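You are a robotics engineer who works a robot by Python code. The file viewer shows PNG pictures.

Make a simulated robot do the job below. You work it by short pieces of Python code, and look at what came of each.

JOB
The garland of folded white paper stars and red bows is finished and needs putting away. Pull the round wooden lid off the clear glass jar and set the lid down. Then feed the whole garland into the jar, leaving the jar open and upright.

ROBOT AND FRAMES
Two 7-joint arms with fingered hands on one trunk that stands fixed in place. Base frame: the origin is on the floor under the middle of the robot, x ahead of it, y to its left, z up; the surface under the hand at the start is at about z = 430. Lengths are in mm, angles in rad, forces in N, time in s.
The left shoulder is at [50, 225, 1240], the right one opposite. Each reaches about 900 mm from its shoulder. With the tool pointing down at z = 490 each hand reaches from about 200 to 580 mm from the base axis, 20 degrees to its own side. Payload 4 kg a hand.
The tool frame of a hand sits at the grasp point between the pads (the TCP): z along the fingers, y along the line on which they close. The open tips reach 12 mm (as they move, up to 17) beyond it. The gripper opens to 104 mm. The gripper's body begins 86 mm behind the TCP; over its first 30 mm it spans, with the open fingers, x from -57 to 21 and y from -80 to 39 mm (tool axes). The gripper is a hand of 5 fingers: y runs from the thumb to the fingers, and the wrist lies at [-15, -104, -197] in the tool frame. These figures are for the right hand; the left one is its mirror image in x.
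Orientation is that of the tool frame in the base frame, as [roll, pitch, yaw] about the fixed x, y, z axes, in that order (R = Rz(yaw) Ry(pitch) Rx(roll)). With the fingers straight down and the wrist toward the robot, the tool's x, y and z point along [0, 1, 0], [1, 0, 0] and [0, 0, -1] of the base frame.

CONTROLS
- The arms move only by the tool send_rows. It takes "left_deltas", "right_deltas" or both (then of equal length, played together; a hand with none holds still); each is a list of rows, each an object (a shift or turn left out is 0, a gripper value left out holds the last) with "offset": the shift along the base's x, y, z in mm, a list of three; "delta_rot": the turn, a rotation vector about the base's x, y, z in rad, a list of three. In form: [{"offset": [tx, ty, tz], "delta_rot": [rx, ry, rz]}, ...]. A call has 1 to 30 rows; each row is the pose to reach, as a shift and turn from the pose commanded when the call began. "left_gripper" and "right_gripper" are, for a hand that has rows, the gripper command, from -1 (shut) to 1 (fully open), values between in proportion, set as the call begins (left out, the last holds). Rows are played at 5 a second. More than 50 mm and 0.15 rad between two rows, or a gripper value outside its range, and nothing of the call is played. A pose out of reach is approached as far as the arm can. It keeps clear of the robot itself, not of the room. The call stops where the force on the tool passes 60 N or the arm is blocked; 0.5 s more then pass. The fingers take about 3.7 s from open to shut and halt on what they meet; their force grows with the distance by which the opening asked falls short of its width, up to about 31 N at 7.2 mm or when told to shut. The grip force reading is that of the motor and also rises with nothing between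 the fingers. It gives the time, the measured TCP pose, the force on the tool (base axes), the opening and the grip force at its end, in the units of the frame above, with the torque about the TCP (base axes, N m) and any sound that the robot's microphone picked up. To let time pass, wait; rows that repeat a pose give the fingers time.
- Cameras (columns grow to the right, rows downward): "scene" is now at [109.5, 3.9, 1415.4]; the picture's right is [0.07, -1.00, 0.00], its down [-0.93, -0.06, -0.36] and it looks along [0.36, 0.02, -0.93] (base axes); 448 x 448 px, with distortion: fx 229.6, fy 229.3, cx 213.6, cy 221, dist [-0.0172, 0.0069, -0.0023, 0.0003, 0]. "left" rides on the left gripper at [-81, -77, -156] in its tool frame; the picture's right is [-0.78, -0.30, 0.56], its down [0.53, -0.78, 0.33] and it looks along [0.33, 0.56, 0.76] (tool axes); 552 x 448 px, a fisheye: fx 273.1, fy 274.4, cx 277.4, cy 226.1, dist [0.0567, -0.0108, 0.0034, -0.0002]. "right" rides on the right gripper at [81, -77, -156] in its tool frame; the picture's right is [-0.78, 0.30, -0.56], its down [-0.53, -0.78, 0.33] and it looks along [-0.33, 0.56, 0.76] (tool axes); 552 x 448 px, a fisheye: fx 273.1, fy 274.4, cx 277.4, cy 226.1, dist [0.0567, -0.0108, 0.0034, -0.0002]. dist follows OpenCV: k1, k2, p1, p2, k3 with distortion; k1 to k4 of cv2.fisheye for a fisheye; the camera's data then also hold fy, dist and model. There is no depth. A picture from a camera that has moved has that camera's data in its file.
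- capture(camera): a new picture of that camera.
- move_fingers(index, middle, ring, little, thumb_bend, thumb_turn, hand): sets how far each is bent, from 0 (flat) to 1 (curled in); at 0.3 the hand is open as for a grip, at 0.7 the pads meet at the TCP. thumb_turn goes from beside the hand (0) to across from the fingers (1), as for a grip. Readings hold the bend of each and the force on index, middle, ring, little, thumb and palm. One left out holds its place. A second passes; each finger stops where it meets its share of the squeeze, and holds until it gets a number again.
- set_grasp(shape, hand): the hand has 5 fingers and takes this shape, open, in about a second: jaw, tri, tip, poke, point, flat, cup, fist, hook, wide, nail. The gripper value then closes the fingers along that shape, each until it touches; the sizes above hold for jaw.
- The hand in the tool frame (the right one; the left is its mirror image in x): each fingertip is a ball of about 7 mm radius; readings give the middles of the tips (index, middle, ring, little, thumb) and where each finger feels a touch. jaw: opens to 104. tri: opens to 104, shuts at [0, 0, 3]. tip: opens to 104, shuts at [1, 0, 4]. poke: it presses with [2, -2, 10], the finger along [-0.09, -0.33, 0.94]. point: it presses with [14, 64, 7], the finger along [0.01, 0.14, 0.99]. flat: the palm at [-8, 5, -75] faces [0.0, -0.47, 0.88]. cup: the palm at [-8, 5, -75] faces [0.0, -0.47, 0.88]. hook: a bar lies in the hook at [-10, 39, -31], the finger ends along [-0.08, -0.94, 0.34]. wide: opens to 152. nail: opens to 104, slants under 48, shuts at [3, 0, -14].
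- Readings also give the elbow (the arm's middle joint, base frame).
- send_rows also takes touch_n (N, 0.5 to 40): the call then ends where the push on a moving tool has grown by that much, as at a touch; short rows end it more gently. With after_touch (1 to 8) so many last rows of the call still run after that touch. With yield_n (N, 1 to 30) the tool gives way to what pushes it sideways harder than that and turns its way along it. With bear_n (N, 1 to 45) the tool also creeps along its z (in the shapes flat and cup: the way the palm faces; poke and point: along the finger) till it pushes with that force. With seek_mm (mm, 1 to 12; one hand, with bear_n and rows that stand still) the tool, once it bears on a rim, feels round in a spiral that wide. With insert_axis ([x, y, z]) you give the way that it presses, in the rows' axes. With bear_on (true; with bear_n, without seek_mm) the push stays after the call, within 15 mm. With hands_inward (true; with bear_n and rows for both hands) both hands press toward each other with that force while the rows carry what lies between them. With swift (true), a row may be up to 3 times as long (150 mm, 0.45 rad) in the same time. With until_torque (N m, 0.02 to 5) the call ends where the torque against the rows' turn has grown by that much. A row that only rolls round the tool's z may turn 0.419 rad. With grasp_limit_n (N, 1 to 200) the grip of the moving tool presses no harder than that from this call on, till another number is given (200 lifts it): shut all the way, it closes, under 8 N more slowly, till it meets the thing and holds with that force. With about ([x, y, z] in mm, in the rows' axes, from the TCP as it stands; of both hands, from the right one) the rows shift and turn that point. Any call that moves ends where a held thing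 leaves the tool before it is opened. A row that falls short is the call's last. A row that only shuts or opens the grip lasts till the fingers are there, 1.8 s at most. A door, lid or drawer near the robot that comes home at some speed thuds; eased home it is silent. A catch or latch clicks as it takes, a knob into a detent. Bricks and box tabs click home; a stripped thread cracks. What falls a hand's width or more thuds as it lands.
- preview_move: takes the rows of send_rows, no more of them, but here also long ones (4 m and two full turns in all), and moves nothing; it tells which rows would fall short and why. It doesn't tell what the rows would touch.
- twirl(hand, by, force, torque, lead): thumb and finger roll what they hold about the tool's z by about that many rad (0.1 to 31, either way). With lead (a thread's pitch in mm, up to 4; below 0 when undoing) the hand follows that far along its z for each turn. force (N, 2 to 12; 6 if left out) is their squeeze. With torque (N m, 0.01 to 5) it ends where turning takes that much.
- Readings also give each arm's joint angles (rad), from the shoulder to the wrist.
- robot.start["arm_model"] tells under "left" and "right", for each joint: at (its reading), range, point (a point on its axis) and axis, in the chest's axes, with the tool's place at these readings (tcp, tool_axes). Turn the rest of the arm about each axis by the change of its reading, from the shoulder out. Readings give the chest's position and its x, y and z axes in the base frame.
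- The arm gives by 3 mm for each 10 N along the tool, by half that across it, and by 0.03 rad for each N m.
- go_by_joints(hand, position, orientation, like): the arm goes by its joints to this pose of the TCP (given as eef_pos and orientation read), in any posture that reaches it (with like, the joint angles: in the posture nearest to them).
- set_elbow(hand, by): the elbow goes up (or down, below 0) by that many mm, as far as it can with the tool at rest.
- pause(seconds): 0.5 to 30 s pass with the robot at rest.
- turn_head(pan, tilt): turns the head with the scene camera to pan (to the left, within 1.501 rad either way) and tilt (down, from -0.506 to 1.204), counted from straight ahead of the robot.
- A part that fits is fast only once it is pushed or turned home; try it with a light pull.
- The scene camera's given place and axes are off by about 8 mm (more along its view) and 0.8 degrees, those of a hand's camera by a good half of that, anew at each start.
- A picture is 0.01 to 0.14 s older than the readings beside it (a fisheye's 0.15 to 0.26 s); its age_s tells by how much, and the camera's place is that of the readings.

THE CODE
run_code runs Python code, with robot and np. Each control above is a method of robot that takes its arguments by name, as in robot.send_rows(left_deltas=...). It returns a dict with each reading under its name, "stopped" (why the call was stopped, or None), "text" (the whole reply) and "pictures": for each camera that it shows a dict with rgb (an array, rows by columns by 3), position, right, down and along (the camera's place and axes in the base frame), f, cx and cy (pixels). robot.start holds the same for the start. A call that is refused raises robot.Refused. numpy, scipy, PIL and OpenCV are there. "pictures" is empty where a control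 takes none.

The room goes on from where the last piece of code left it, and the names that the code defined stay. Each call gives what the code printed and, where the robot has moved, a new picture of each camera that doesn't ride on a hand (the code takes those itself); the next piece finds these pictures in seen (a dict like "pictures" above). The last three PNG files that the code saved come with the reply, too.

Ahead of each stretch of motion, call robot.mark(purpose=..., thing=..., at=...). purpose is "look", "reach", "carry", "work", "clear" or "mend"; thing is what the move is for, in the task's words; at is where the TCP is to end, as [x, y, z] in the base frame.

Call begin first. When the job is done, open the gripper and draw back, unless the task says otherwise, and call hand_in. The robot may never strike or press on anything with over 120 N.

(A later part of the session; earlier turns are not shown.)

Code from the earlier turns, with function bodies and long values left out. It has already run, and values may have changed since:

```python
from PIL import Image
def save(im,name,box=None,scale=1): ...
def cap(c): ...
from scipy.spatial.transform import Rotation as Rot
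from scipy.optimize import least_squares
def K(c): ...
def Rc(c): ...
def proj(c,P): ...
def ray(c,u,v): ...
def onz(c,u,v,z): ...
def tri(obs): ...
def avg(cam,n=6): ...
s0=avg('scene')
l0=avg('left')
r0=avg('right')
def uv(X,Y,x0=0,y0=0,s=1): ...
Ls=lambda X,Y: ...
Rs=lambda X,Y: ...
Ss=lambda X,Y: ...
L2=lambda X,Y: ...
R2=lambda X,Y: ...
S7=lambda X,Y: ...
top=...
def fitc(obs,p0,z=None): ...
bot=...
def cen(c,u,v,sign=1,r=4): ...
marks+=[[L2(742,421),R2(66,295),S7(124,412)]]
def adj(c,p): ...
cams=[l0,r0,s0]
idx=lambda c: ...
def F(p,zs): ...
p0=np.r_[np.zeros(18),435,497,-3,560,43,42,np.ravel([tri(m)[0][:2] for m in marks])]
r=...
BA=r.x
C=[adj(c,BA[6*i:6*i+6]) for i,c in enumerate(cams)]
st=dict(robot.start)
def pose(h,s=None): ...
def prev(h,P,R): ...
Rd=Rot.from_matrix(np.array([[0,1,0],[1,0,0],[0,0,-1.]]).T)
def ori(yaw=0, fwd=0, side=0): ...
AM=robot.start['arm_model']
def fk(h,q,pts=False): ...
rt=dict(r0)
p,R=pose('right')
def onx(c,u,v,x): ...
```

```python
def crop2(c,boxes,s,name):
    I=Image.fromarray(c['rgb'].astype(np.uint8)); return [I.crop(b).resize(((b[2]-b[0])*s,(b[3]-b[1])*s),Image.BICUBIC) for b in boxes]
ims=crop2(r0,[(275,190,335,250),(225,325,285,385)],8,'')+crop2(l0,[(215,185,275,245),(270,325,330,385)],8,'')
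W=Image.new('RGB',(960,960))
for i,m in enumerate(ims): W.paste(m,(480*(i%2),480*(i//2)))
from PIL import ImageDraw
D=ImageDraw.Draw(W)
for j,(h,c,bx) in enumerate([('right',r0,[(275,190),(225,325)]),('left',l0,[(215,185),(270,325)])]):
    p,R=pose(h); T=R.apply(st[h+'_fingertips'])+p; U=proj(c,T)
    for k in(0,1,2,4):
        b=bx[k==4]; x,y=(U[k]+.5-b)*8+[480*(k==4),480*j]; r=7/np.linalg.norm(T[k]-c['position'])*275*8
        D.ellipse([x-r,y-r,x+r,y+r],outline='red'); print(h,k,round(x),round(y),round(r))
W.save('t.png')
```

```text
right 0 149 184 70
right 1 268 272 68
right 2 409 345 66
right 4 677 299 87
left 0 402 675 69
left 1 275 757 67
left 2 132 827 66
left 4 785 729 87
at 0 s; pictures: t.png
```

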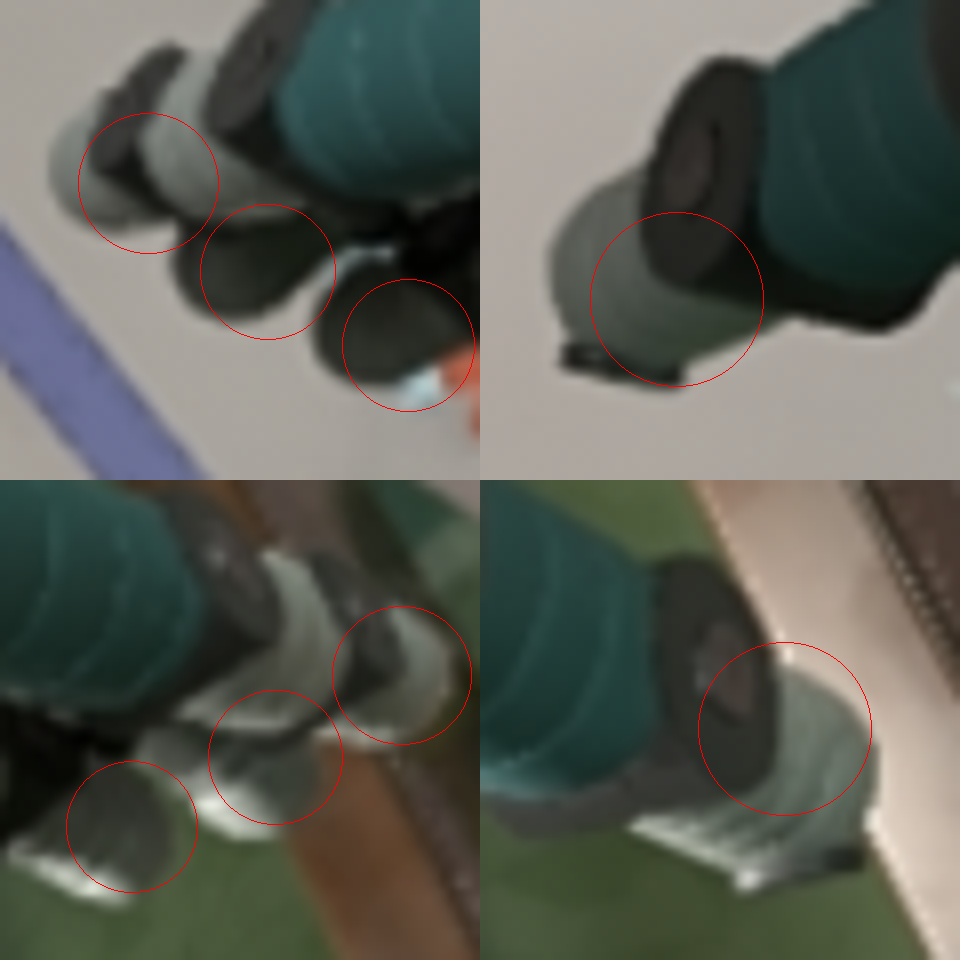

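```python
tipobs=[]
nomT=np.array([[6,58,3],[-11,59,4],[-28,59.5,0],[-43,57,-19],[0,-59.5,2]])
for h,ci,obs in[('right',1,[(0,113,166,275,190),(1,238,256,275,190),(2,376,323,275,190),(4,156,274,225,325)]),('left',0,[(0,384,204,215,185),(1,258,292,215,185),(2,112,362,215,185),(4,310,288,270,325)])]:
    p,R=pose(h)
    for k,X,Y,x0,y0 in obs:
        t=nomT[k]*([-1,1,1] if h=='left' else 1); tipobs.append((ci,R.apply(t)+p,uv(X,Y,x0,y0,8)))
def F2(p,zs):
    C=[adj(c,p[6*i:6*i+6]) for i,c in enumerate(cams)]
    return np.r_[F(p,zs),np.ravel([(proj(C[ci],P)[0]-U)/1.0 for ci,P,U in tipobs])]
for zs in(30,3):
    r=least_squares(F2,BA,args=(zs,),x_scale='jac'); print(r.cost,r.x[:18].reshape(3,6),r.x[18:24], np.sqrt(np.diag(np.linalg.inv(r.jac.T@r.jac)))[18:24],r.fun[-16:])
BA=r.x; C=[adj(c,BA[6*i:6*i+6]) for i,c in enumerate(cams)]
CAL={}
for h,c in(('left',C[0]),('right',C[1])):
    p,R=pose(h); CAL[h]=dict(position=R.inv().apply(c['position']-p),**{k:R.inv().apply(c[k]) for k in('right','down','along')})
print(CAL)
JAR=BA[19:21].copy(); ZL=BA[21]
def rot2(v,c,a):
    v=np.array(v,float); d=v[1:]-np.array(c[1:]); ca,sa=np.cos(a),np.sin(a)
    return np.array([v[0],c[1]+ca*d[0]+sa*d[1],c[2]-sa*d[0]+ca*d[1]])
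def hand(h,op=88,n=5):
    # spheres (x,y,z,r,label)
    a=(104-op)/2/95; tb=[3,-18,-85]
    th=[(tb,17),(rot2([3,-26,-64],tb,a*.7),17),(rot2([1,-41,-40],tb,a*.7),10),(rot2([0,-53,-18],tb,a*.85),8),([0,-(op/2+7.5),2+(104-op)*.2],7)]
    ch=[('t',th)]
    for nm,x,dz,dy in(('i',6,0,0),('m',-11,1,0),('r',-28,-3,0),('l',-43,-22,-2)):
        e=(104-op)/2
        ch.append((nm,[([x,30,-70+dz*.3],11),([x,55-e*.3+dy*3,-36+dz*.6],9),([x,61-e*.65+dy,-14+dz*.85],8),([x,59-e+dy,3+dz+e*.3],7)]))
    for x in(5,-15,-40): ch.append(('p',[([x,25,-76],15),([x*.8-3,-25,-103],20)]))
    ch.append(('w',[([-15,-52,-128],36),([-15,-104,-197],45)]))
    ch.append(('c',[([20,-70,-150],8),([70,-77,-156],8)])); ch.append(('c',[([85,-85,-166],24),([85,-85,-167],24)]))
    S=[];L=[]
    for nm,c in ch:
        for i in range(len(c)-1):
            for t in np.linspace(0,1,n):
                S.append([*(np.array(c[i][0])*(1-t)+np.array(c[i+1][0])*t),c[i][1]*(1-t)+c[i+1][1]*t]);L.append(nm+str(i))
    S=np.array(S)
    if h=='left':S[:,0]*=-1
    return S,np.array(L)
def place(S,P,R): return np.c_[R.apply(S[:,:3])+P,S[:,3]]
def cyl(S,c,r,z0,z1):
    dr=np.hypot(*(S[:,:2]-c).T)-r; dz=np.maximum(S[:,2]-z1,z0-S[:,2])
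    return np.where((dr>0)&(dz>0),np.hypot(dr,dz),np.maximum(dr,dz))-S[:,3]
SH={'left':np.array([50,225,1240.]),'right':np.array([50,-225,1240.])}
def wr(h,P,R): return np.array(P)+R.apply([15 if h=='left' else -15,-104,-197])
def reach(h,P,R): return np.linalg.norm(wr(h,P,R)-SH[h])
from scipy.spatial.distance import cdist
def gap(A,B): return cdist(A[:,:3],B[:,:3])-A[:,3:4]-B[:,3]
def ev(p,verbose=False):
    P=p[:3];R=ori(*p[3:6]);op=p[6]; S,L=hand('left',op); A=place(S,P,R)
    RR=ori(p[7],0,p[8]); SR,LR=hand('right',92); PR=np.r_[JAR,ZL-2]; B=place(SR,PR,RR)
    d=cyl(A,JAR,44,430,ZL-14); dl=cyl(A,JAR,44,ZL-12,ZL+25)
    it=np.where(L=='t3')[0]; it=it[np.argmin(d[it])]; ii=np.where(L=='i2')[0][-1]; im=np.where(L=='m2')[0][-1]
    f=(A[ii,:3]+A[im,:3])/2; t=A[it,:3]; u=(f-t)/np.linalg.norm(f-t)
    nt=np.r_[JAR-t[:2],0];nt/=np.linalg.norm(nt); nf=np.r_[f[:2]-JAR,0]; nf/=np.linalg.norm(nf)
    ang=np.degrees(np.arccos(u@nt)); y=R.apply([0,1,0]); a2=np.degrees(np.arccos(y@nt)); a3=np.degrees(np.arccos(y@nf))
    oth=~np.isin(L,['t3','t2','i2','m2','r2','l2','r1','l1'])
    g=gap(A,B); rc=reach('left',P,R)
    if verbose: 
        k=np.unravel_index(g.argmin(),g.shape); print('t',t,'f',f,'ang',ang,a2,a3,'lidclear',dl.min(),L[dl.argmin()],'oth',d[oth].min(),'t2',d[L=='t2'].min(),'gap',g.min(),L[k[0]],LR[k[1]],'reach',rc,reach('right',PR,RR),'tips',[d[L==x].min().round(1) for x in('t3','i2','m2','r2','l2')])
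    return [d[it]*2,(d[ii]+d[im]),ang/6,a2/12,a3/12,min(0,dl.min()-6)*2,min(0,d[oth].min()-3),min(0,g.min()-12),max(0,rc-673)*2,p[8]/8,(p[7]-25)/40,min(0,d[L=='t2'].min())]
for p0 in([485,15,505,20,0,-45,80,25,10],[490,10,505,0,-10,-45,80,0,10],[480,10,505,30,0,-45,80,60,10],[480,10,505,30,-10,-45,80,-10,5]):
    r=least_squares(ev,p0,diff_step=None); print(r.cost,r.x); ev(r.x,True)
```

```text
30.770781830399216 [[ 4.171  0.038 -4.315  0.005  0.005  0.002]
 [-1.362 -1.83   1.869 -0.006 -0.003 -0.001]
 [-2.701 -3.432 -4.635  0.008  0.009  0.004]] [429.632 497.281  -3.051 550.629  43.535  44.424] [3.785 1.018 0.708 2.399 0.244 0.568] [-0.021  0.168 -0.679 -0.175 -0.21   0.265  0.463 -0.506  0.167 -0.669
  0.693 -0.522  0.895 -0.268 -0.971  1.158]
30.773643758859205 [[ 4.166  0.045 -4.3    0.005  0.005  0.002]
 [-1.382 -1.83   1.91  -0.006 -0.003 -0.001]
 [-2.619 -3.437 -4.726  0.008  0.009  0.004]] [429.859 497.252  -3.039 550.755  43.526  44.419] [2.358 0.942 0.69  1.735 0.211 0.565] [-0.018  0.18  -0.678 -0.165 -0.212  0.274  0.468 -0.528  0.166 -0.662
  0.692 -0.517  0.894 -0.263 -0.975  1.156]
{'left': {'position': array([ -81.359,  -75.048, -150.774]), 'right': array([-0.774, -0.297,  0.56 ]), 'down': array([ 0.535, -0.779,  0.326]), 'along': array([0.34 , 0.552, 0.762])}, 'right': {'position': array([  81.251,  -78.071, -155.575]), 'right': array([-0.772,  0.295, -0.562]), 'down': array([-0.537, -0.776,  0.331]), 'along': array([-0.339,  0.558,  0.758])}}
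10.933118146938268 [488.17   16.097 510.117  22.67    2.434 -43.455  81.137  27.023  14.839]
t [446.395  -7.768 503.868] f [532.896  33.091 504.838] ang 19.97940922329614 19.110666126434403 21.114186781612286 lidclear 5.976841606523273 t1 oth 6.500540829179158 t2 4.220405355935377 gap 10.728848345493503 i1 i2 reach 673.1187421981941 644.8850773947946 tips [np.float64(0.1), np.float64(-2.2), np.float64(2.3), np.float64(10.8), np.float64(26.9)]
10.500676069626687 [490.24   15.357 516.929  14.8     5.999 -44.117  82.296   7.893  19.295]
t [446.129  -4.498 508.752] f [537.06   28.369 513.978] ang 18.48906890089332 17.857834660715238 19.745755867829413 lidclear 5.725978647729995 t2 oth 5.837196423574504 t2 4.363861413232698 gap 11.694748405444948 c0 c0 reach 673.1625358066441 634.955937957902 tips [np.float64(0.1), np.float64(-2.3), np.float64(2.3), np.float64(10.7), np.float64(26.2)]
11.127181834355747 [483.586  15.253 504.177  39.936  -4.472 -44.082  80.205  50.657   8.44 ]
t [448.145 -17.165 502.002] f [522.805  40.702 494.737] ang 22.149508478166005 21.009165126021387 23.097249508442054 lidclear 5.854733491687654 t1 oth 5.991612190366055 t2 3.830804385994604 gap 11.604415381891098 i1 i2 reach 673.1028074787286 658.7003483997194 tips [np.float64(0.1), np.float64(-2.0), np.float64(1.8), np.float64(10.1), np.float64(27.0)]
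47.66117594078488 [487.279  16.419 505.682  30.984  -6.133 -45.639  82.022  -6.627   7.904]
t [445.776  -9.485 504.859] f [531.057  34.833 495.584] ang 21.02603203287668 19.9027133775483 22.055407459429798 lidclear 5.834456364361927 t1 oth 6.1044534566082405 t2 3.9418823433324093 gap 4.03826547117027 c0 c0 reach 674.4766841881868 632.5764452328194 tips [np.float64(0.9), np.float64(-1.6), np.float64(1.6), np.float64(9.3), np.float64(26.0)]
at 0 s; pictures: none, as the robot has not moved
```

```python
low=[Ls(650,478),Ls(720,530),Ls(820,560),Ls(900,545),Ls(960,510),Rs(665,640),Rs(620,820),Rs(500,942),Ss(603,472),Ss(660,460)]
for c,u,v in low:
    cc=C[idx(c)]; r=least_squares(lambda z:np.hypot(*(onz(cc,u,v,z[0])[:2]-JAR))-43.7,[540]); print(r.x,end=' ')
def circ(c,r,z,n=60): a=np.linspace(0,2*np.pi,n); return np.c_[c[0]+r*np.cos(a),c[1]+r*np.sin(a),np.full(n,z)]
def show(c,name,box=None,s=2,lines=(),pts=()):
    box=box or (0,0,c['rgb'].shape[1],c['rgb'].shape[0])
    I=Image.fromarray(c['rgb'].astype(np.uint8)).crop(box); I=I.resize((int(I.width*s),int(I.height*s)),Image.BICUBIC); D=ImageDraw.Draw(I)
    for l in lines:
        for x,y in (proj(c,l)+.5-box[:2])*s: D.ellipse([x-1,y-1,x+1,y+1],fill='blue')
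    for P in pts:
        x,y=(proj(c,P)[0]+.5-box[:2])*s; D.ellipse([x-3,y-3,x+3,y+3],outline='blue')
    I.save(name)
show(C[0],'l.png',(465,160,550,255),10,[circ(JAR,43.7,ZL),circ(JAR,43.7,ZL-14),circ(JAR,44,430)])
def prev2(PL,RL,PR,RR):
    kw={}
    for h,P,R in(('left',PL,RL),('right',PR,RR)):
        p,r=pose(h); kw[h+'_deltas']=[dict(offset=list(map(float,np.array(P)-p)),delta_rot=list(map(float,(R*r.inv()).as_rotvec())))]
    return robot.preview_move(**kw)['text']
print(prev2([488,16,510],ori(22.7,2.4,-43.5),[497,-3,547],ori(27,0,12)))
print(prev2([488,16,510],ori(22.7,2.4,-43.5),[497,-3,547],ori(27,0,0)))
```

```text
[534.57] [534.189] [531.084] [530.674] [523.803] [516.324] [532.753] [525.037] [532.196] [534.496] every row is in reach
left fingertips at the last pose, as now bent (base frame): [[544.0, 34.0, 514.0], [540.0, 45.0, 501.0], [535.0, 60.0, 493.0], [522.0, 80.0, 496.0], [435.0, -9.0, 507.0]]
right fingertips at the last pose, as now bent (base frame): [[545.0, 29.0, 545.0], [553.0, 15.0, 540.0], [561.0, -1.0, 541.0], [568.0, -18.0, 556.0], [444.0, -29.0, 544.0]]
every row is in reach
left fingertips at the last pose, as now bent (base frame): [[544.0, 34.0, 514.0], [540.0, 45.0, 501.0], [535.0, 60.0, 493.0], [522.0, 80.0, 496.0], [435.0, -9.0, 507.0]]
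right fingertips at the last pose, as now bent (base frame): [[545.0, 29.0, 543.0], [554.0, 14.0, 542.0], [562.0, -1.0, 546.0], [567.0, -15.0, 565.0], [444.0, -30.0, 544.0]]
at 0 s; pictures: scene, l.png
```

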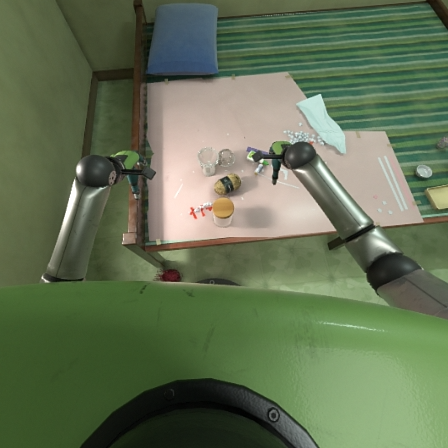

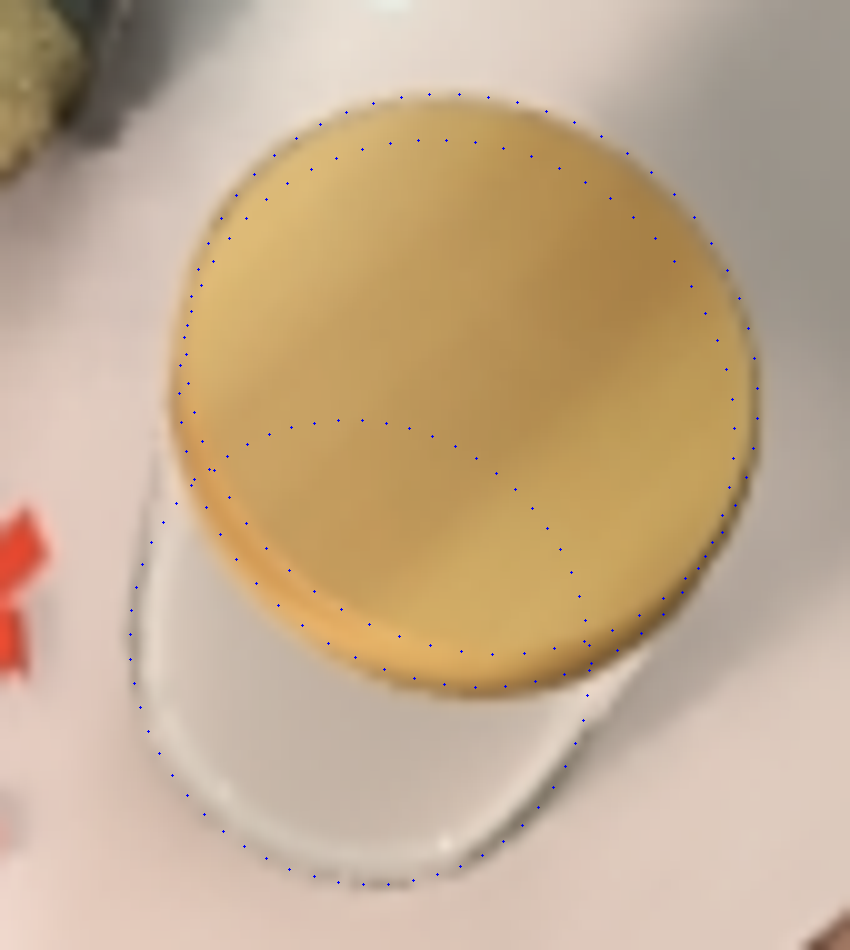

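```python
def ev2(p):
    e=ev(p); e[9]=(p[8]-8)/1.5; e[10]=(p[7]-35)/15; return e
r=least_squares(ev2,[484,15,505,33,-2,-44,80,42,8]); print(r.x); ev(r.x,True)
HP=r.x.copy()
cmd={h:pose(h) for h in('left','right')}
from scipy.interpolate import CubicSpline,PchipInterpolator
def path(h,wps,n,ease=True,ts=None):
    p0,R0=cmd[h]; V=[np.zeros(6)]+[np.r_[np.array(P,float)-p0,((R if R is not None else R0)*R0.inv()).as_rotvec()] for P,R in wps]; V=np.array(V)
    d=np.diff(V,axis=0); L=np.maximum(np.linalg.norm(d[:,:3],axis=1),200*np.linalg.norm(d[:,3:],axis=1))+1e-6
    s=np.r_[0,np.cumsum(L)]/L.sum() if ts is None else np.r_[0,ts]
    t=np.arange(1,n+1)/n
    if ease: t=0.35*t+0.65*(3*t**2-2*t**3)
    return PchipInterpolator(s,V)(t)
def rows(V): return [dict(offset=[float(x) for x in v[:3]],delta_rot=[float(x) for x in v[3:]]) for v in V]
def rep(r,hs):
    print('t',r.get('time'),'stopped',r['stopped'],{k:v for k,v in r.items() if k not in robot.start and k!='pictures'})
    for h in hs:
        print(h,*[f"{k}={r.get(h+'_'+k)}" for k in('eef_pos','wrist_force','torque','opening','gripper_force','bend','finger forces','fingertips')],'err',pose(h)[0]-cmd[h][0],(pose(h)[1]*cmd[h][1].inv()).as_rotvec())
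def go(n,left=None,right=None,ease=True,dry=False,ts=None,**kw):
    global st
    V={h:path(h,w,n,ease,ts) for h,w in(('left',left),('right',right)) if w is not None}
    a={h+'_deltas':rows(v) for h,v in V.items()}
    if dry:
        print(robot.preview_move(**a)['text'])
        for h,v in V.items():
            d=np.diff(np.r_[np.zeros((1,6)),v],axis=0); print(h,'max step',np.linalg.norm(d[:,:3],axis=1).max(),np.linalg.norm(d[:,3:],axis=1).max())
        g=[];gj=[]
        for i in range(n):
            A={h:place(hand(h,min(104,st[h+'_opening']))[0],cmd[h][0]+(V[h][i,:3] if h in V else 0),(Rot.from_rotvec(V[h][i,3:]) if h in V else Rot.identity())*cmd[h][1]) for h in cmd}
            g.append(gap(A['left'],A['right']).min()); gj.append([cyl(A[h],JAR,44.5,430,ZL).min() for h in A])
        print('gap',np.round(g),'\njar',np.round(gj).T); return
    r=robot.send_rows(**a,**kw); st.update(r)
    for h,v in V.items():
        cmd[h]=pose(h) if (r['stopped'] or 'bear_n' in kw) else (cmd[h][0]+v[-1,:3],Rot.from_rotvec(v[-1,3:])*cmd[h][1])
    rep(r,V); return r
def hc(h,n=4):
    c=avg(h,n); p,R=pose(h); c['position']=p+R.apply(CAL[h]['position'])
    for k in('right','down','along'): c[k]=R.apply(CAL[h][k])
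    return c
def sc(n=4):
    c=dict(C[2]); c['rgb']=avg('scene',n)['rgb']; return c
def tips(h): p,R=pose(h); return R.apply(st[h+'_fingertips'])+p
PL=HP[:3];RL=ori(*HP[3:6]); RR=ori(HP[7],0,HP[8]); PR=np.r_[JAR,ZL-2]
PLpre=PL+RL.apply([0,0,-55]); PRpre=PR+[8,-12,55]
go(14,left=[(PL+RL.apply([0,0,-130])+[0,0,15],ori(HP[3]*.85,HP[4],HP[5]*.85)),(PLpre,RL)],right=[(PRpre,RR)],dry=True)
```

```text
[486.242  15.819 507.465  33.681  -4.373 -45.783  81.111  42.276   8.536]
t [447.102 -12.758 505.447] f [528.481  36.986 498.323] ang 20.890241651513296 19.802300701566267 21.698522628445094 lidclear 5.963247032474413 t1 oth 6.175783783678121 t2 3.680731214560552 gap 10.762651958713889 i1 i2 reach 673.1372132811521 650.2826142558109 tips [np.float64(0.1), np.float64(-1.7), np.float64(1.8), np.float64(9.5), np.float64(26.1)]
every row is in reach
left fingertips at the last pose, as now bent (base frame): [[521.0, 75.0, 545.0], [516.0, 85.0, 532.0], [509.0, 98.0, 523.0], [494.0, 117.0, 525.0], [418.0, 20.0, 547.0]]
right fingertips at the last pose, as now bent (base frame): [[543.0, 29.0, 601.0], [555.0, 17.0, 598.0], [567.0, 4.0, 599.0], [577.0, -10.0, 616.0], [461.0, -54.0, 601.0]]
left max step 31.083781675205863 0.10205381543201188
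right max step 19.939857011704262 0.06719512772805512
gap [229. 220. 209. 196. 181. 165. 149. 133. 117. 102.  88.  76.  68.  62.] 
jar [[309. 293. 272. 248. 222. 193. 164. 135. 107.  82.  60.  44.  35.  31.]
 [205. 196. 185. 172. 158. 142. 126. 108.  91.  77.  65.  55.  48.  43.]]
at 0 s; pictures: scene
```

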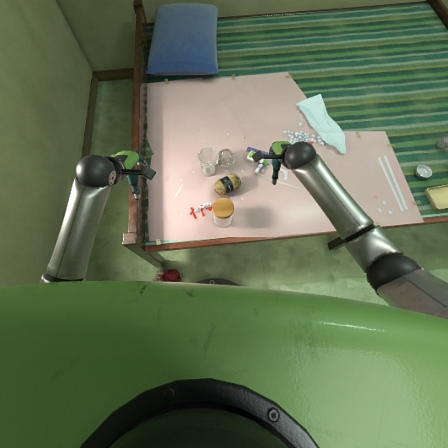

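```python
robot.mark(purpose='reach',thing='clear glass jar (left hand) and its wooden lid (right hand)',at=[float(x) for x in PL])
go(14,left=[(PL+RL.apply([0,0,-130])+[0,0,15],ori(HP[3]*.85,HP[4],HP[5]*.85)),(PLpre,RL)],right=[(PRpre,RR)])
l1=hc('left');r1=hc('right')
ln=[circ(JAR,44,ZL),circ(JAR,44,ZL-14),circ(JAR,44,430)]
show(l1,'l.png',lines=ln,pts=[*tips('left'),*tips('right')]);show(r1,'r.png',lines=ln,pts=[*tips('left'),*tips('right')])
print(st['left_joint angles'],st['right_joint angles'])
```

```text
t 3.3 stopped None {"left joints allow a turn about the tool's z of": [0.873, -0.175], "right joints allow a turn about the tool's z of": [1.222, -0.873]}
left eef_pos=[467.9, 50.9, 546.2] wrist_force=[-0.4, -1.4, -0.1] torque=[0.01, 0.01, 0.03] opening=103.6 gripper_force=0.0 bend=[0.3, 0.3, 0.3, 0.3, 0.3, 0.97] finger forces=[0.0, 0.0, 0.1, 0.1, 0.0, 0.1] fingertips=[[-6.6, 57.8, 3.1], [10.9, 59.8, 4.0], [27.5, 59.7, -0.9], [43.0, 56.9, -19.0], [-0.6, -59.0, 1.5]] err [-0.035  0.049  0.491] [ 0.006 -0.002 -0.001]
right eef_pos=[506.1, -14.4, 603.3] wrist_force=[0.8, -0.8, -0.1] torque=[0.04, 0.0, -0.02] opening=103.6 gripper_force=0.0 bend=[0.3, 0.3, 0.3, 0.3, 0.3, 0.97] finger forces=[0.0, 0.0, 0.0, 0.1, 0.0, 0.0] fingertips=[[5.8, 57.9, 2.9], [-11.2, 58.7, 3.9], [-28.2, 59.0, 0.1], [-43.0, 55.9, -18.7], [0.0, -59.6, 2.1]] err [ 0.848  0.639 -0.455] [-0.    -0.004 -0.002]
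[-0.024, -0.07, -0.199, 0.944, -0.007, 0.005, 0.997] [0.489, 0.25, -1.026, 1.026, 0.887, -0.536, -0.208]
at 3 s; pictures: scene, l.png, r.png
```

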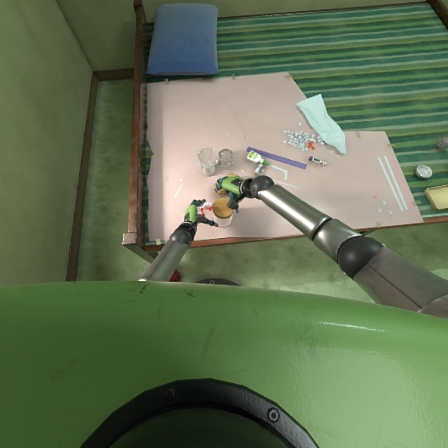

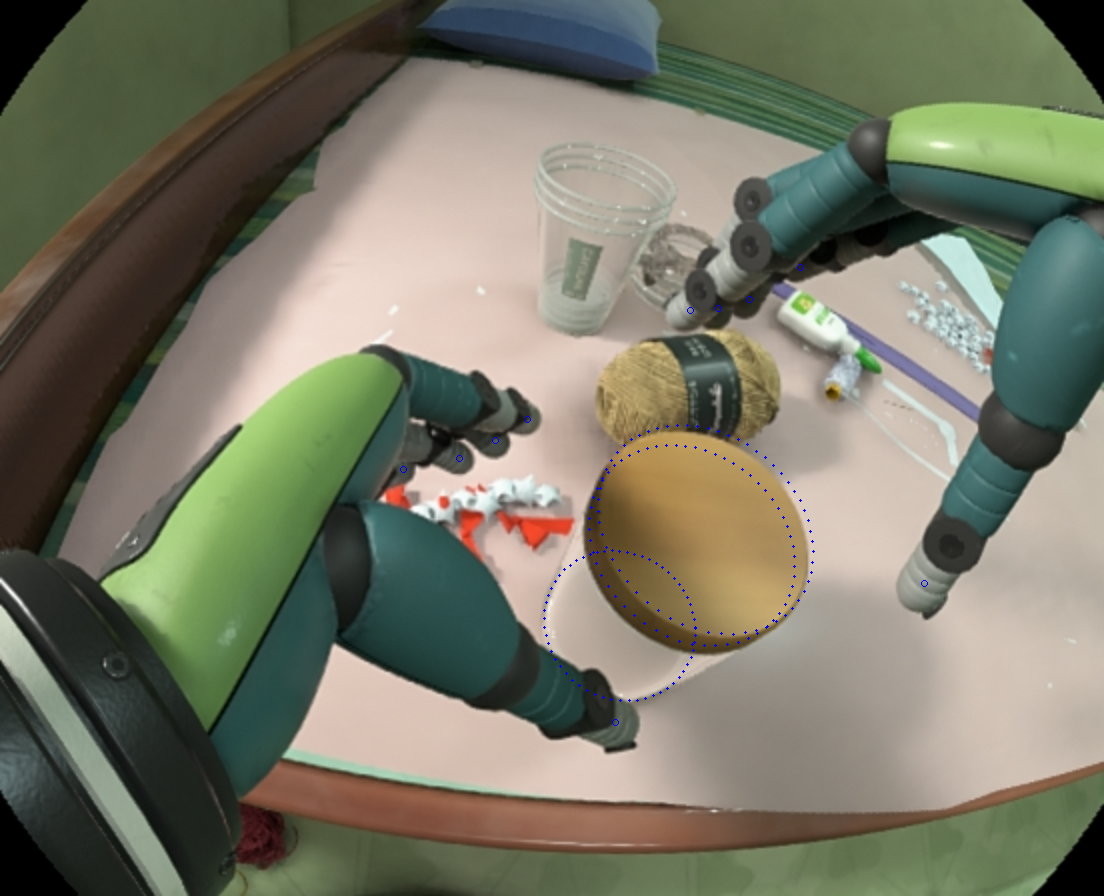

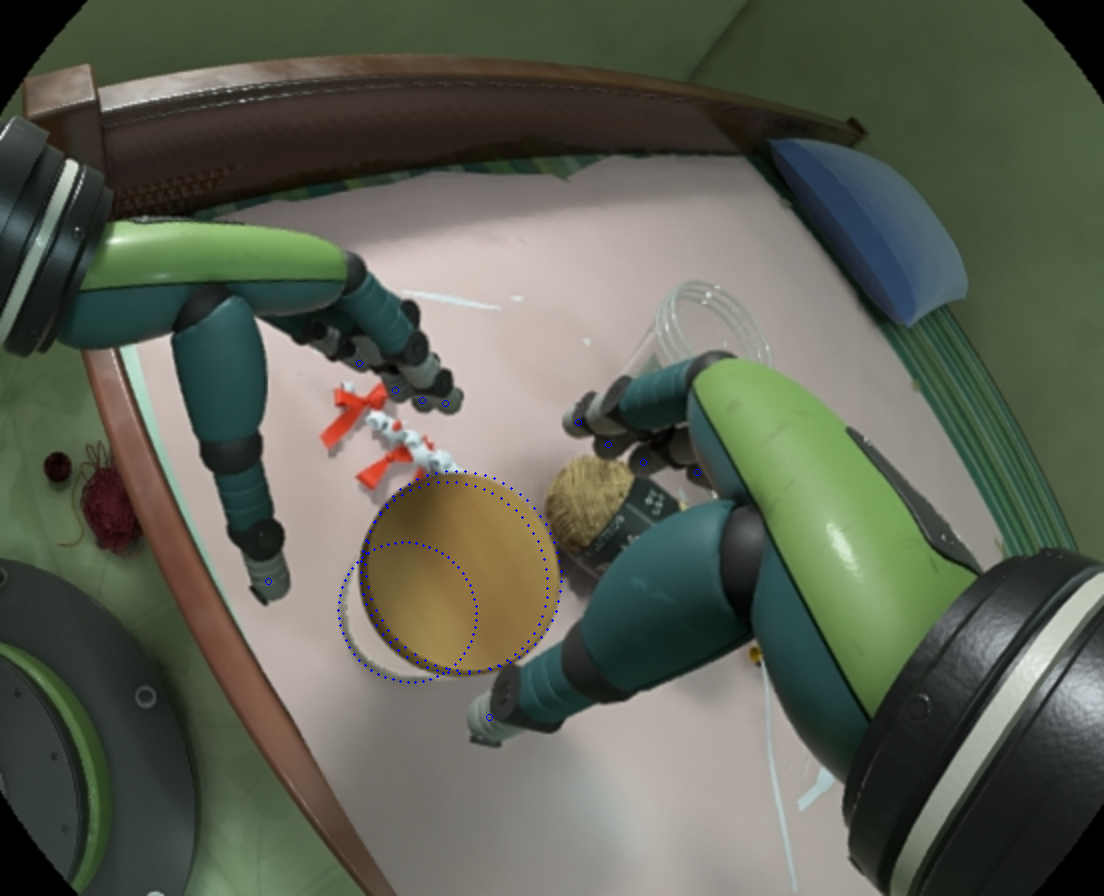

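```python
show(l1,'l.png',(260,200,420,360),6); show(r1,'r.png',(150,180,295,350),6); show(l1,'g.png',(185,225,300,295),9)
def tool(c,h):
    d=dict(c); p,R=pose(h); d['position']=R.inv().apply(c['position']-p)
    for k in('right','down','along'): d[k]=R.inv().apply(c[k])
    return d
a=tool(l1,'right'); b=tool(r1,'right'); e=tool(r1,'left')
for n,A,B in[('tip',(922,590),(489,718)),('tIPface',(953,547),(505,692)),('tMCP',(1022,428),(595,660)),('iDIPface',(699,293),(585,407)),('iPIPface',(748,246),(613,393)),('iMCP',(880,152),(718,385))]:
    print(n,tri([(a,*uv(*A,0,0,2)),(b,*uv(*B,0,0,2))]))
for n,X,Y in[('tip',268,580),('IP',261,540),('MCP',231,448),('thin',266,370),('thout',176,370),('base',213,318),('MCPin',262,445),('iMCP',342,275),('PIP',412,350),('DIP',441,383),('itip',449,400)]: print(n,onx(e,*uv(X,Y,0,0,2),-3))
```

```text
tip (array([ -0.506, -60.256,   4.103]), [array([-0.3, -1.3]), array([-0.8,  0.9])])
tIPface (array([  8.286, -54.114, -16.96 ]), [array([-0.3, -1.2]), array([-0.8,  0.9])])
tMCP (array([  5.257, -43.084, -50.166]), [array([0.4, 1.4]), array([ 0.8, -1.2])])
iDIPface (array([10.681, 55.837, -7.769]), [array([-0.3, -1.2]), array([-0.5,  0.9])])
iPIPface (array([ 14.79 ,  45.869, -33.506]), [array([-0.1, -0.5]), array([-0.2,  0.4])])
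iMCP (array([  8.273,  29.625, -77.165]), [array([-0. , -0.1]), array([-0.1,  0.1])])
tip [ -3.    -59.381  -1.008]
IP [ -3.    -51.6   -15.376]
MCP [ -3.    -40.49  -50.309]
thin [ -3.    -13.673 -64.082]
thout [ -3.    -42.1   -83.765]
base [ -3.    -21.908 -90.464]
MCPin [ -3.    -30.057 -43.002]
iMCP [ -3.     34.886 -76.732]
PIP [ -3.     54.305 -29.512]
DIP [-3.    63.405 -5.116]
itip [-3.    64.113  5.595]
at 3 s; pictures: l.png, r.png, g.png
```

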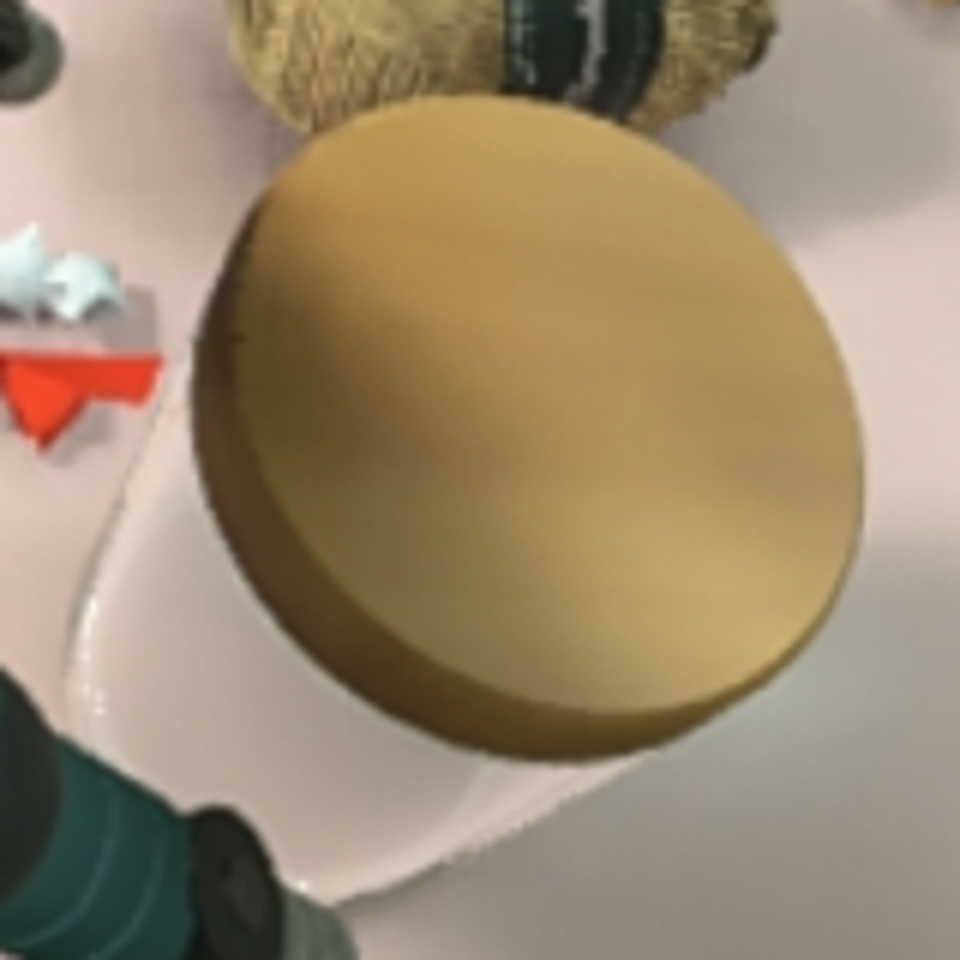

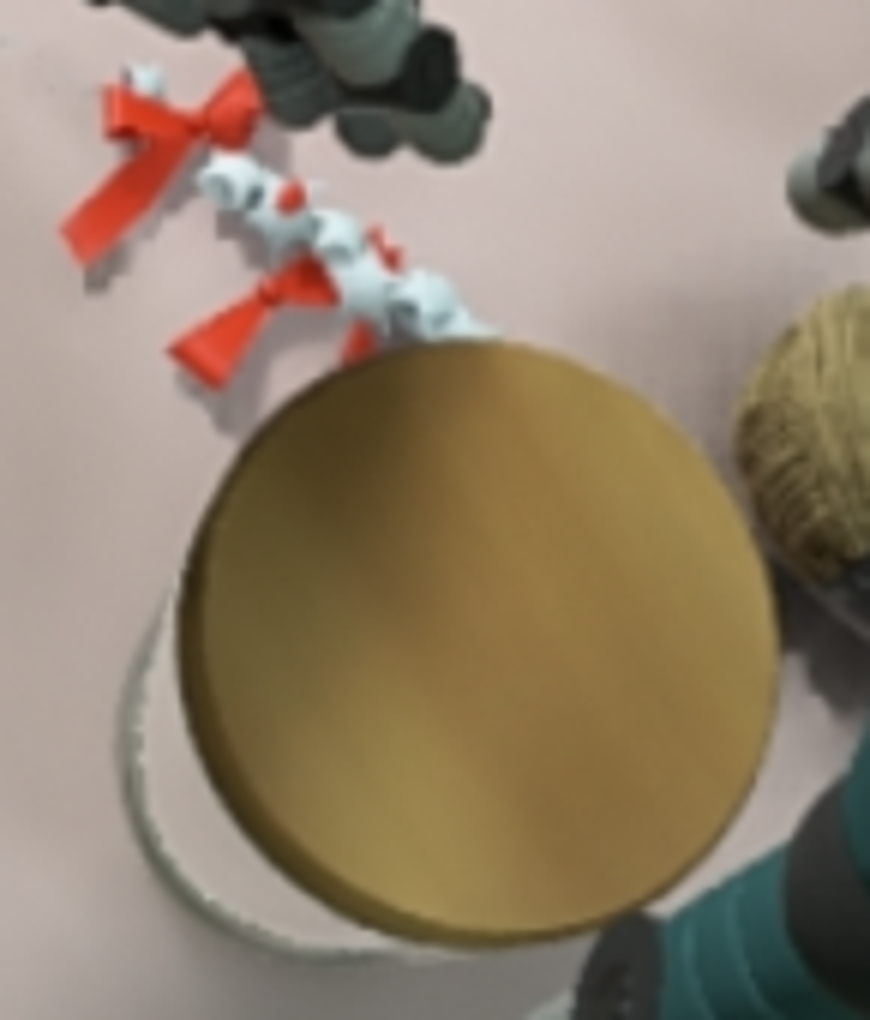

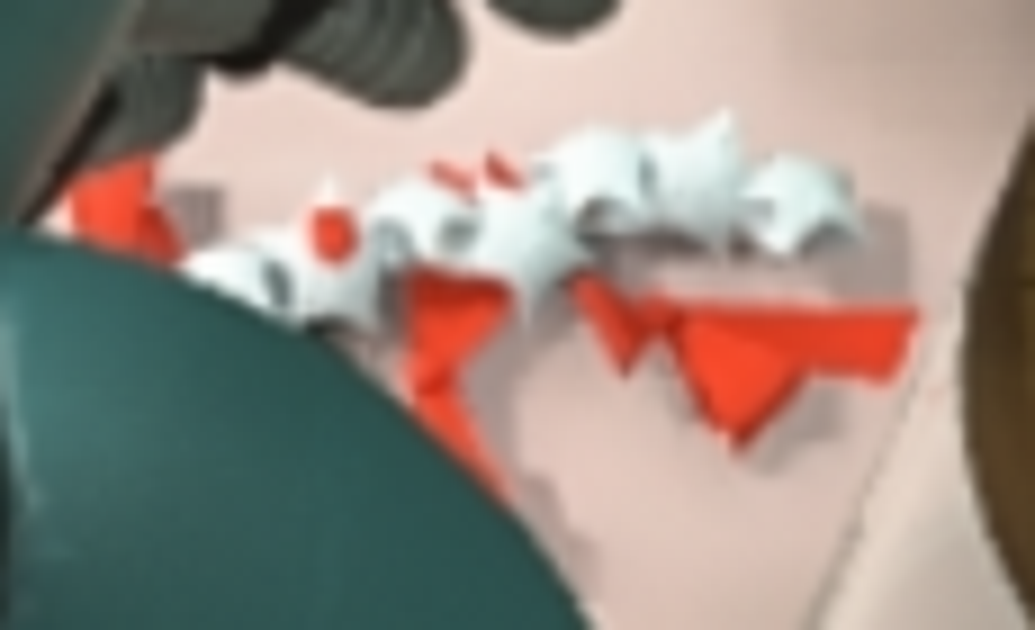

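```python
La=lambda X,Y:(l1,*uv(X,Y,260,200,6)); Ra=lambda X,Y:(r1,*uv(X,Y,150,180,6)); Lg=lambda X,Y:(l1,*uv(X,Y,185,225,9))
tp=[La(*x) for x in[(270,185),(350,120),(480,95),(620,125),(750,218),(835,360),(863,490),(820,620),(730,690),(620,712),(500,685),(380,615),(280,490),(236,360)]]+[Ra(*x) for x in[(450,338),(600,378),(720,490),(778,650),(745,790),(660,890),(490,932),(350,885),(240,760),(203,620),(300,390)]]
lw=[La(*x) for x in[(193,400),(220,530),(300,650),(420,733),(560,762),(660,745)]]+[Ra(*x) for x in[(178,630),(210,770),(300,885),(400,938),(490,949)]]
def f(p): return [np.hypot(*(onz(c,u,v,p[2])[:2]-p[:2]))-p[4] for c,u,v in tp]+[np.hypot(*(onz(c,u,v,p[3])[:2]-p[:2]))-p[4] for c,u,v in lw]
r=least_squares(f,[*JAR,550,537,44]); print(r.x,r.fun.round(1))
JAR=r.x[:2].copy();ZL=r.x[2];ZR=r.x[3]
L0=lambda X,Y:(C[0],*Ls(X,Y)[1:]); R0=lambda X,Y:(C[1],*Rs(X,Y)[1:])
for n,o in dict(s0=[Lg(795,200),L0(378,412),R0(425,275)],s2=[Lg(595,175),Ra(425,300),R0(305,215)],s3=[Lg(525,245),Ra(362,285),R0(240,250)],red=[Lg(333,233),Ra(290,195),L0(244,625),R0(113,214)],s6=[Lg(230,280),Ra(232,182),L0(215,700),R0(55,232)],knot=[Ra(195,125),L0(185,745)],end=[Ra(145,80),L0(135,803)],tail=[Ra(75,250),L0(320,835)],knot2=[Ra(268,292),Lg(432,378),L0(343,648),R0(160,320)],tail2=[Ra(195,370),L0(422,692)]).items(): print(n,tri(o))
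def hand(h,op=88,n=5):
    a=(104-op)/2/98; tb=[6,-21,-93]; e=(104-op)/2
    th=[(tb,14),(rot2([6,-29,-74],tb,a*.7),17),(rot2([4,-41,-49],tb,a*.7),11),(rot2([1,-53,-16],tb,a*.85),8),([0,-(op/2+7.5),2+e*.3],7)]
    ch=[('t',th)]
    for nm,x,dz,dy in(('i',6,0,0),('m',-11,1,1),('r',-28,-3,0),('l',-43,-22,-2)):
        ch.append((nm,[([x,30,-77+dz*.3],11),([x,49-e*.3+dy*3,-33+dz*.6],9),([x,57-e*.7+dy,-9+dz*.85],7.5),([x,58.5-e+dy,3+dz+e*.3],7)]))
    for x in(5,-15,-40): ch.append(('p',[([x,22,-81],13),([x*.8-3,-35,-113],17)]))
    ch.append(('w',[([-15,-66,-146],36),([-15,-104,-197],45)]))
    ch.append(('c',[([20,-70,-150],8),([70,-77,-156],8)])); ch.append(('c',[([85,-85,-166],24),([85,-85,-167],24)]))
    S=[];L=[]
    for nm,c in ch:
        for i in range(len(c)-1):
            for t in np.linspace(0,1,n):
                S.append([*(np.array(c[i][0])*(1-t)+np.array(c[i+1][0])*t),c[i][1]*(1-t)+c[i+1][1]*t]);L.append(nm+str(i))
    S=np.array(S)
    if h=='left':S[:,0]*=-1
    return S,np.array(L)
def ev2(p):
    e=ev(p); e[9]=(p[8]-8)/1.5; e[10]=(p[7]-42)/10; return e+[(p[3]-33.7)/8]
r=least_squares(ev2,HP); print(r.x); ev(r.x,True); HP2=r.x.copy()
print(tips('left'), onz(r1,*uv(268,583,0,0,2),tips('left')[4,2]), tri([(r1,*uv(268,583,0,0,2)),(l1,*uv(616,722,0,0,2))]))
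```

```text
[497.761  -3.249 546.59  526.267  43.902] [ 0.8  0.4 -0.4 -0.3 -0.9 -1.6  0.1  0.9  0.6  0.3 -0.5 -0.6 -1.  -0.6
  1.1  0.1 -0.3  0.7 -0.   0.1 -0.5 -0.6 -1.  -0.7  1.2  0.  -0.4 -0.2
  0.1  0.7  1.7  0.3 -0.6 -0.3  0.4  1. ]
s0 (array([561.476,  56.122, 435.204]), [array([ 1.4, -0.4]), array([-0.5,  0.7]), array([-0.1,  0.1])])
s2 (array([556.794,  84.077, 433.226]), [array([ 0.2, -0.3]), array([-0.5,  0. ]), array([ 0.2, -0.1])])
s3 (array([542.964,  90.173, 434.729]), [array([-0.2, -0.8]), array([-0.3,  0.7]), array([-0.1, -0.1])])
red (array([531.15 , 111.36 , 445.539]), [array([ 0.7, -1.2]), array([-0.1,  0.6]), array([-0.2,  0.6]), array([-0.2,  0.1])])
s6 (array([523.022, 123.408, 435.688]), [array([-0.2,  0.6]), array([-0.3, -0.2]), array([ 0.3, -0.3]), array([ 0.2, -0.5])])
knot (array([516.452, 135.587, 442.75 ]), [array([-0.7,  0.1]), array([-0.2, -0.5])])
end (array([511.03 , 151.919, 437.997]), [array([-0.2,  0.1]), array([-0. , -0.2])])
tail (array([484.377, 118.014, 431.737]), [array([-0.1,  0. ]), array([-0. , -0.1])])
knot2 (array([520.246,  93.862, 436.37 ]), [array([-0.7,  0.9]), array([ 1.1, -0.7]), array([-1.4, -0.7]), array([-0.9,  1.1])])
tail2 (array([499.431,  82.074, 437.065]), [array([-0., -0.]), array([ 0., -0.])])
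[485.772  16.76  507.054  34.307  -4.592 -45.991  80.47   41.809   8.929]
t [446.787 -11.312 505.88 ] f [527.593  38.005 497.76 ] ang 22.91027579923655 22.230180215278182 23.333799798030764 lidclear 5.573697627279824 t2 oth 4.076496994261902 t2 2.7423374849858604 gap 9.865223427836312 i1 i2 reach 673.3100692582138 653.9119331827927 tips [np.float64(0.6), np.float64(-2.1), np.float64(2.5), np.float64(9.7), np.float64(26.7)]
[[521.214  74.386 545.931]
 [516.496  85.066 532.713]
 [508.384  97.827 524.29 ]
 [493.97  116.932 526.006]
 [417.86   19.682 548.453]] [417.369  19.272 548.453] (array([417.694,  19.458, 548.134]), [array([ 0.3, -0.3]), array([0.1, 0.5])])
at 3 s; pictures: none, as the robot has not moved
```

```python
PL=HP2[:3]+[0.5,-1,0]; RL=ori(*HP2[3:6]); RR=ori(42,0,9); PR=np.r_[JAR,540.5]-RR.apply([-3,-0.5,4.5])
print(PL,PR)
go(7,left=[(PL,RL)],right=[(PR+[1,-1,22],RR),(PR,RR)],dry=True)
```

```text
[486.272  15.76  507.054] [496.621  -1.235 545.414]
every row is in reach
left fingertips at the last pose, as now bent (base frame): [[539.0, 41.0, 506.0], [534.0, 50.0, 493.0], [527.0, 63.0, 484.0], [512.0, 82.0, 486.0], [437.0, -16.0, 509.0]]
right fingertips at the last pose, as now bent (base frame): [[535.0, 42.0, 543.0], [547.0, 31.0, 539.0], [558.0, 18.0, 540.0], [569.0, 3.0, 557.0], [452.0, -40.0, 543.0]]
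left max step 10.421523246791786 0.0017588862215359609
right max step 11.315473474927167 0.003012354984189756
gap [57. 48. 37. 27. 19. 12.  8.] 
jar [[28. 24. 20. 16. 12. 10.  9.]
 [43. 35. 26. 17. 11.  7.  5.]]
at 3 s; pictures: scene
```

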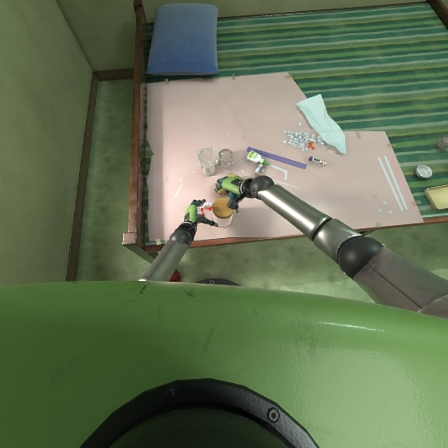

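```python
go(7,left=[(PL,RL)],right=[(PR+[1,-1,22],RR),(PR,RR)])
l2=hc('left');r2=hc('right')
ln=[circ(JAR,44,ZL),circ(JAR,44,ZR),circ(JAR,44,430)]
show(l2,'l.png',lines=ln,pts=[*tips('left'),*tips('right')]);show(r2,'r.png',lines=ln,pts=[*tips('left'),*tips('right')])
```

```text
t 5.0 stopped None {"left joints allow a turn about the tool's z of": [0.175, 0.0], "right joints allow a turn about the tool's z of": [0.0, 0.0]}
left eef_pos=[484.9, 16.8, 508.8] wrist_force=[0.2, 0.5, 0.7] torque=[0.0, -0.02, 0.01] opening=103.6 gripper_force=0.1 bend=[0.3, 0.3, 0.3, 0.3, 0.3, 0.97] finger forces=[0.0, 0.0, 0.1, 0.0, 0.0, 0.0] fingertips=[[-6.6, 57.8, 3.1], [10.9, 59.8, 4.0], [27.5, 59.7, -0.9], [43.0, 56.9, -19.0], [-0.6, -59.0, 1.5]] err [-1.372  1.04   1.746] [ 0.001 -0.004  0.   ]
right eef_pos=[495.5, -1.7, 545.7] wrist_force=[0.4, 0.8, 0.0] torque=[0.0, 0.0, 0.01] opening=103.6 gripper_force=0.1 bend=[0.3, 0.3, 0.3, 0.3, 0.3, 0.97] finger forces=[0.0, 0.1, 0.0, 0.0, 0.1, 0.1] fingertips=[[5.8, 57.9, 2.9], [-11.2, 58.7, 3.9], [-28.2, 59.0, 0.1], [-43.0, 55.9, -18.7], [0.0, -59.6, 2.1]] err [-1.121 -0.465  0.286] [ 0.002  0.    -0.   ]
at 5 s; pictures: scene, l.png, r.png
```

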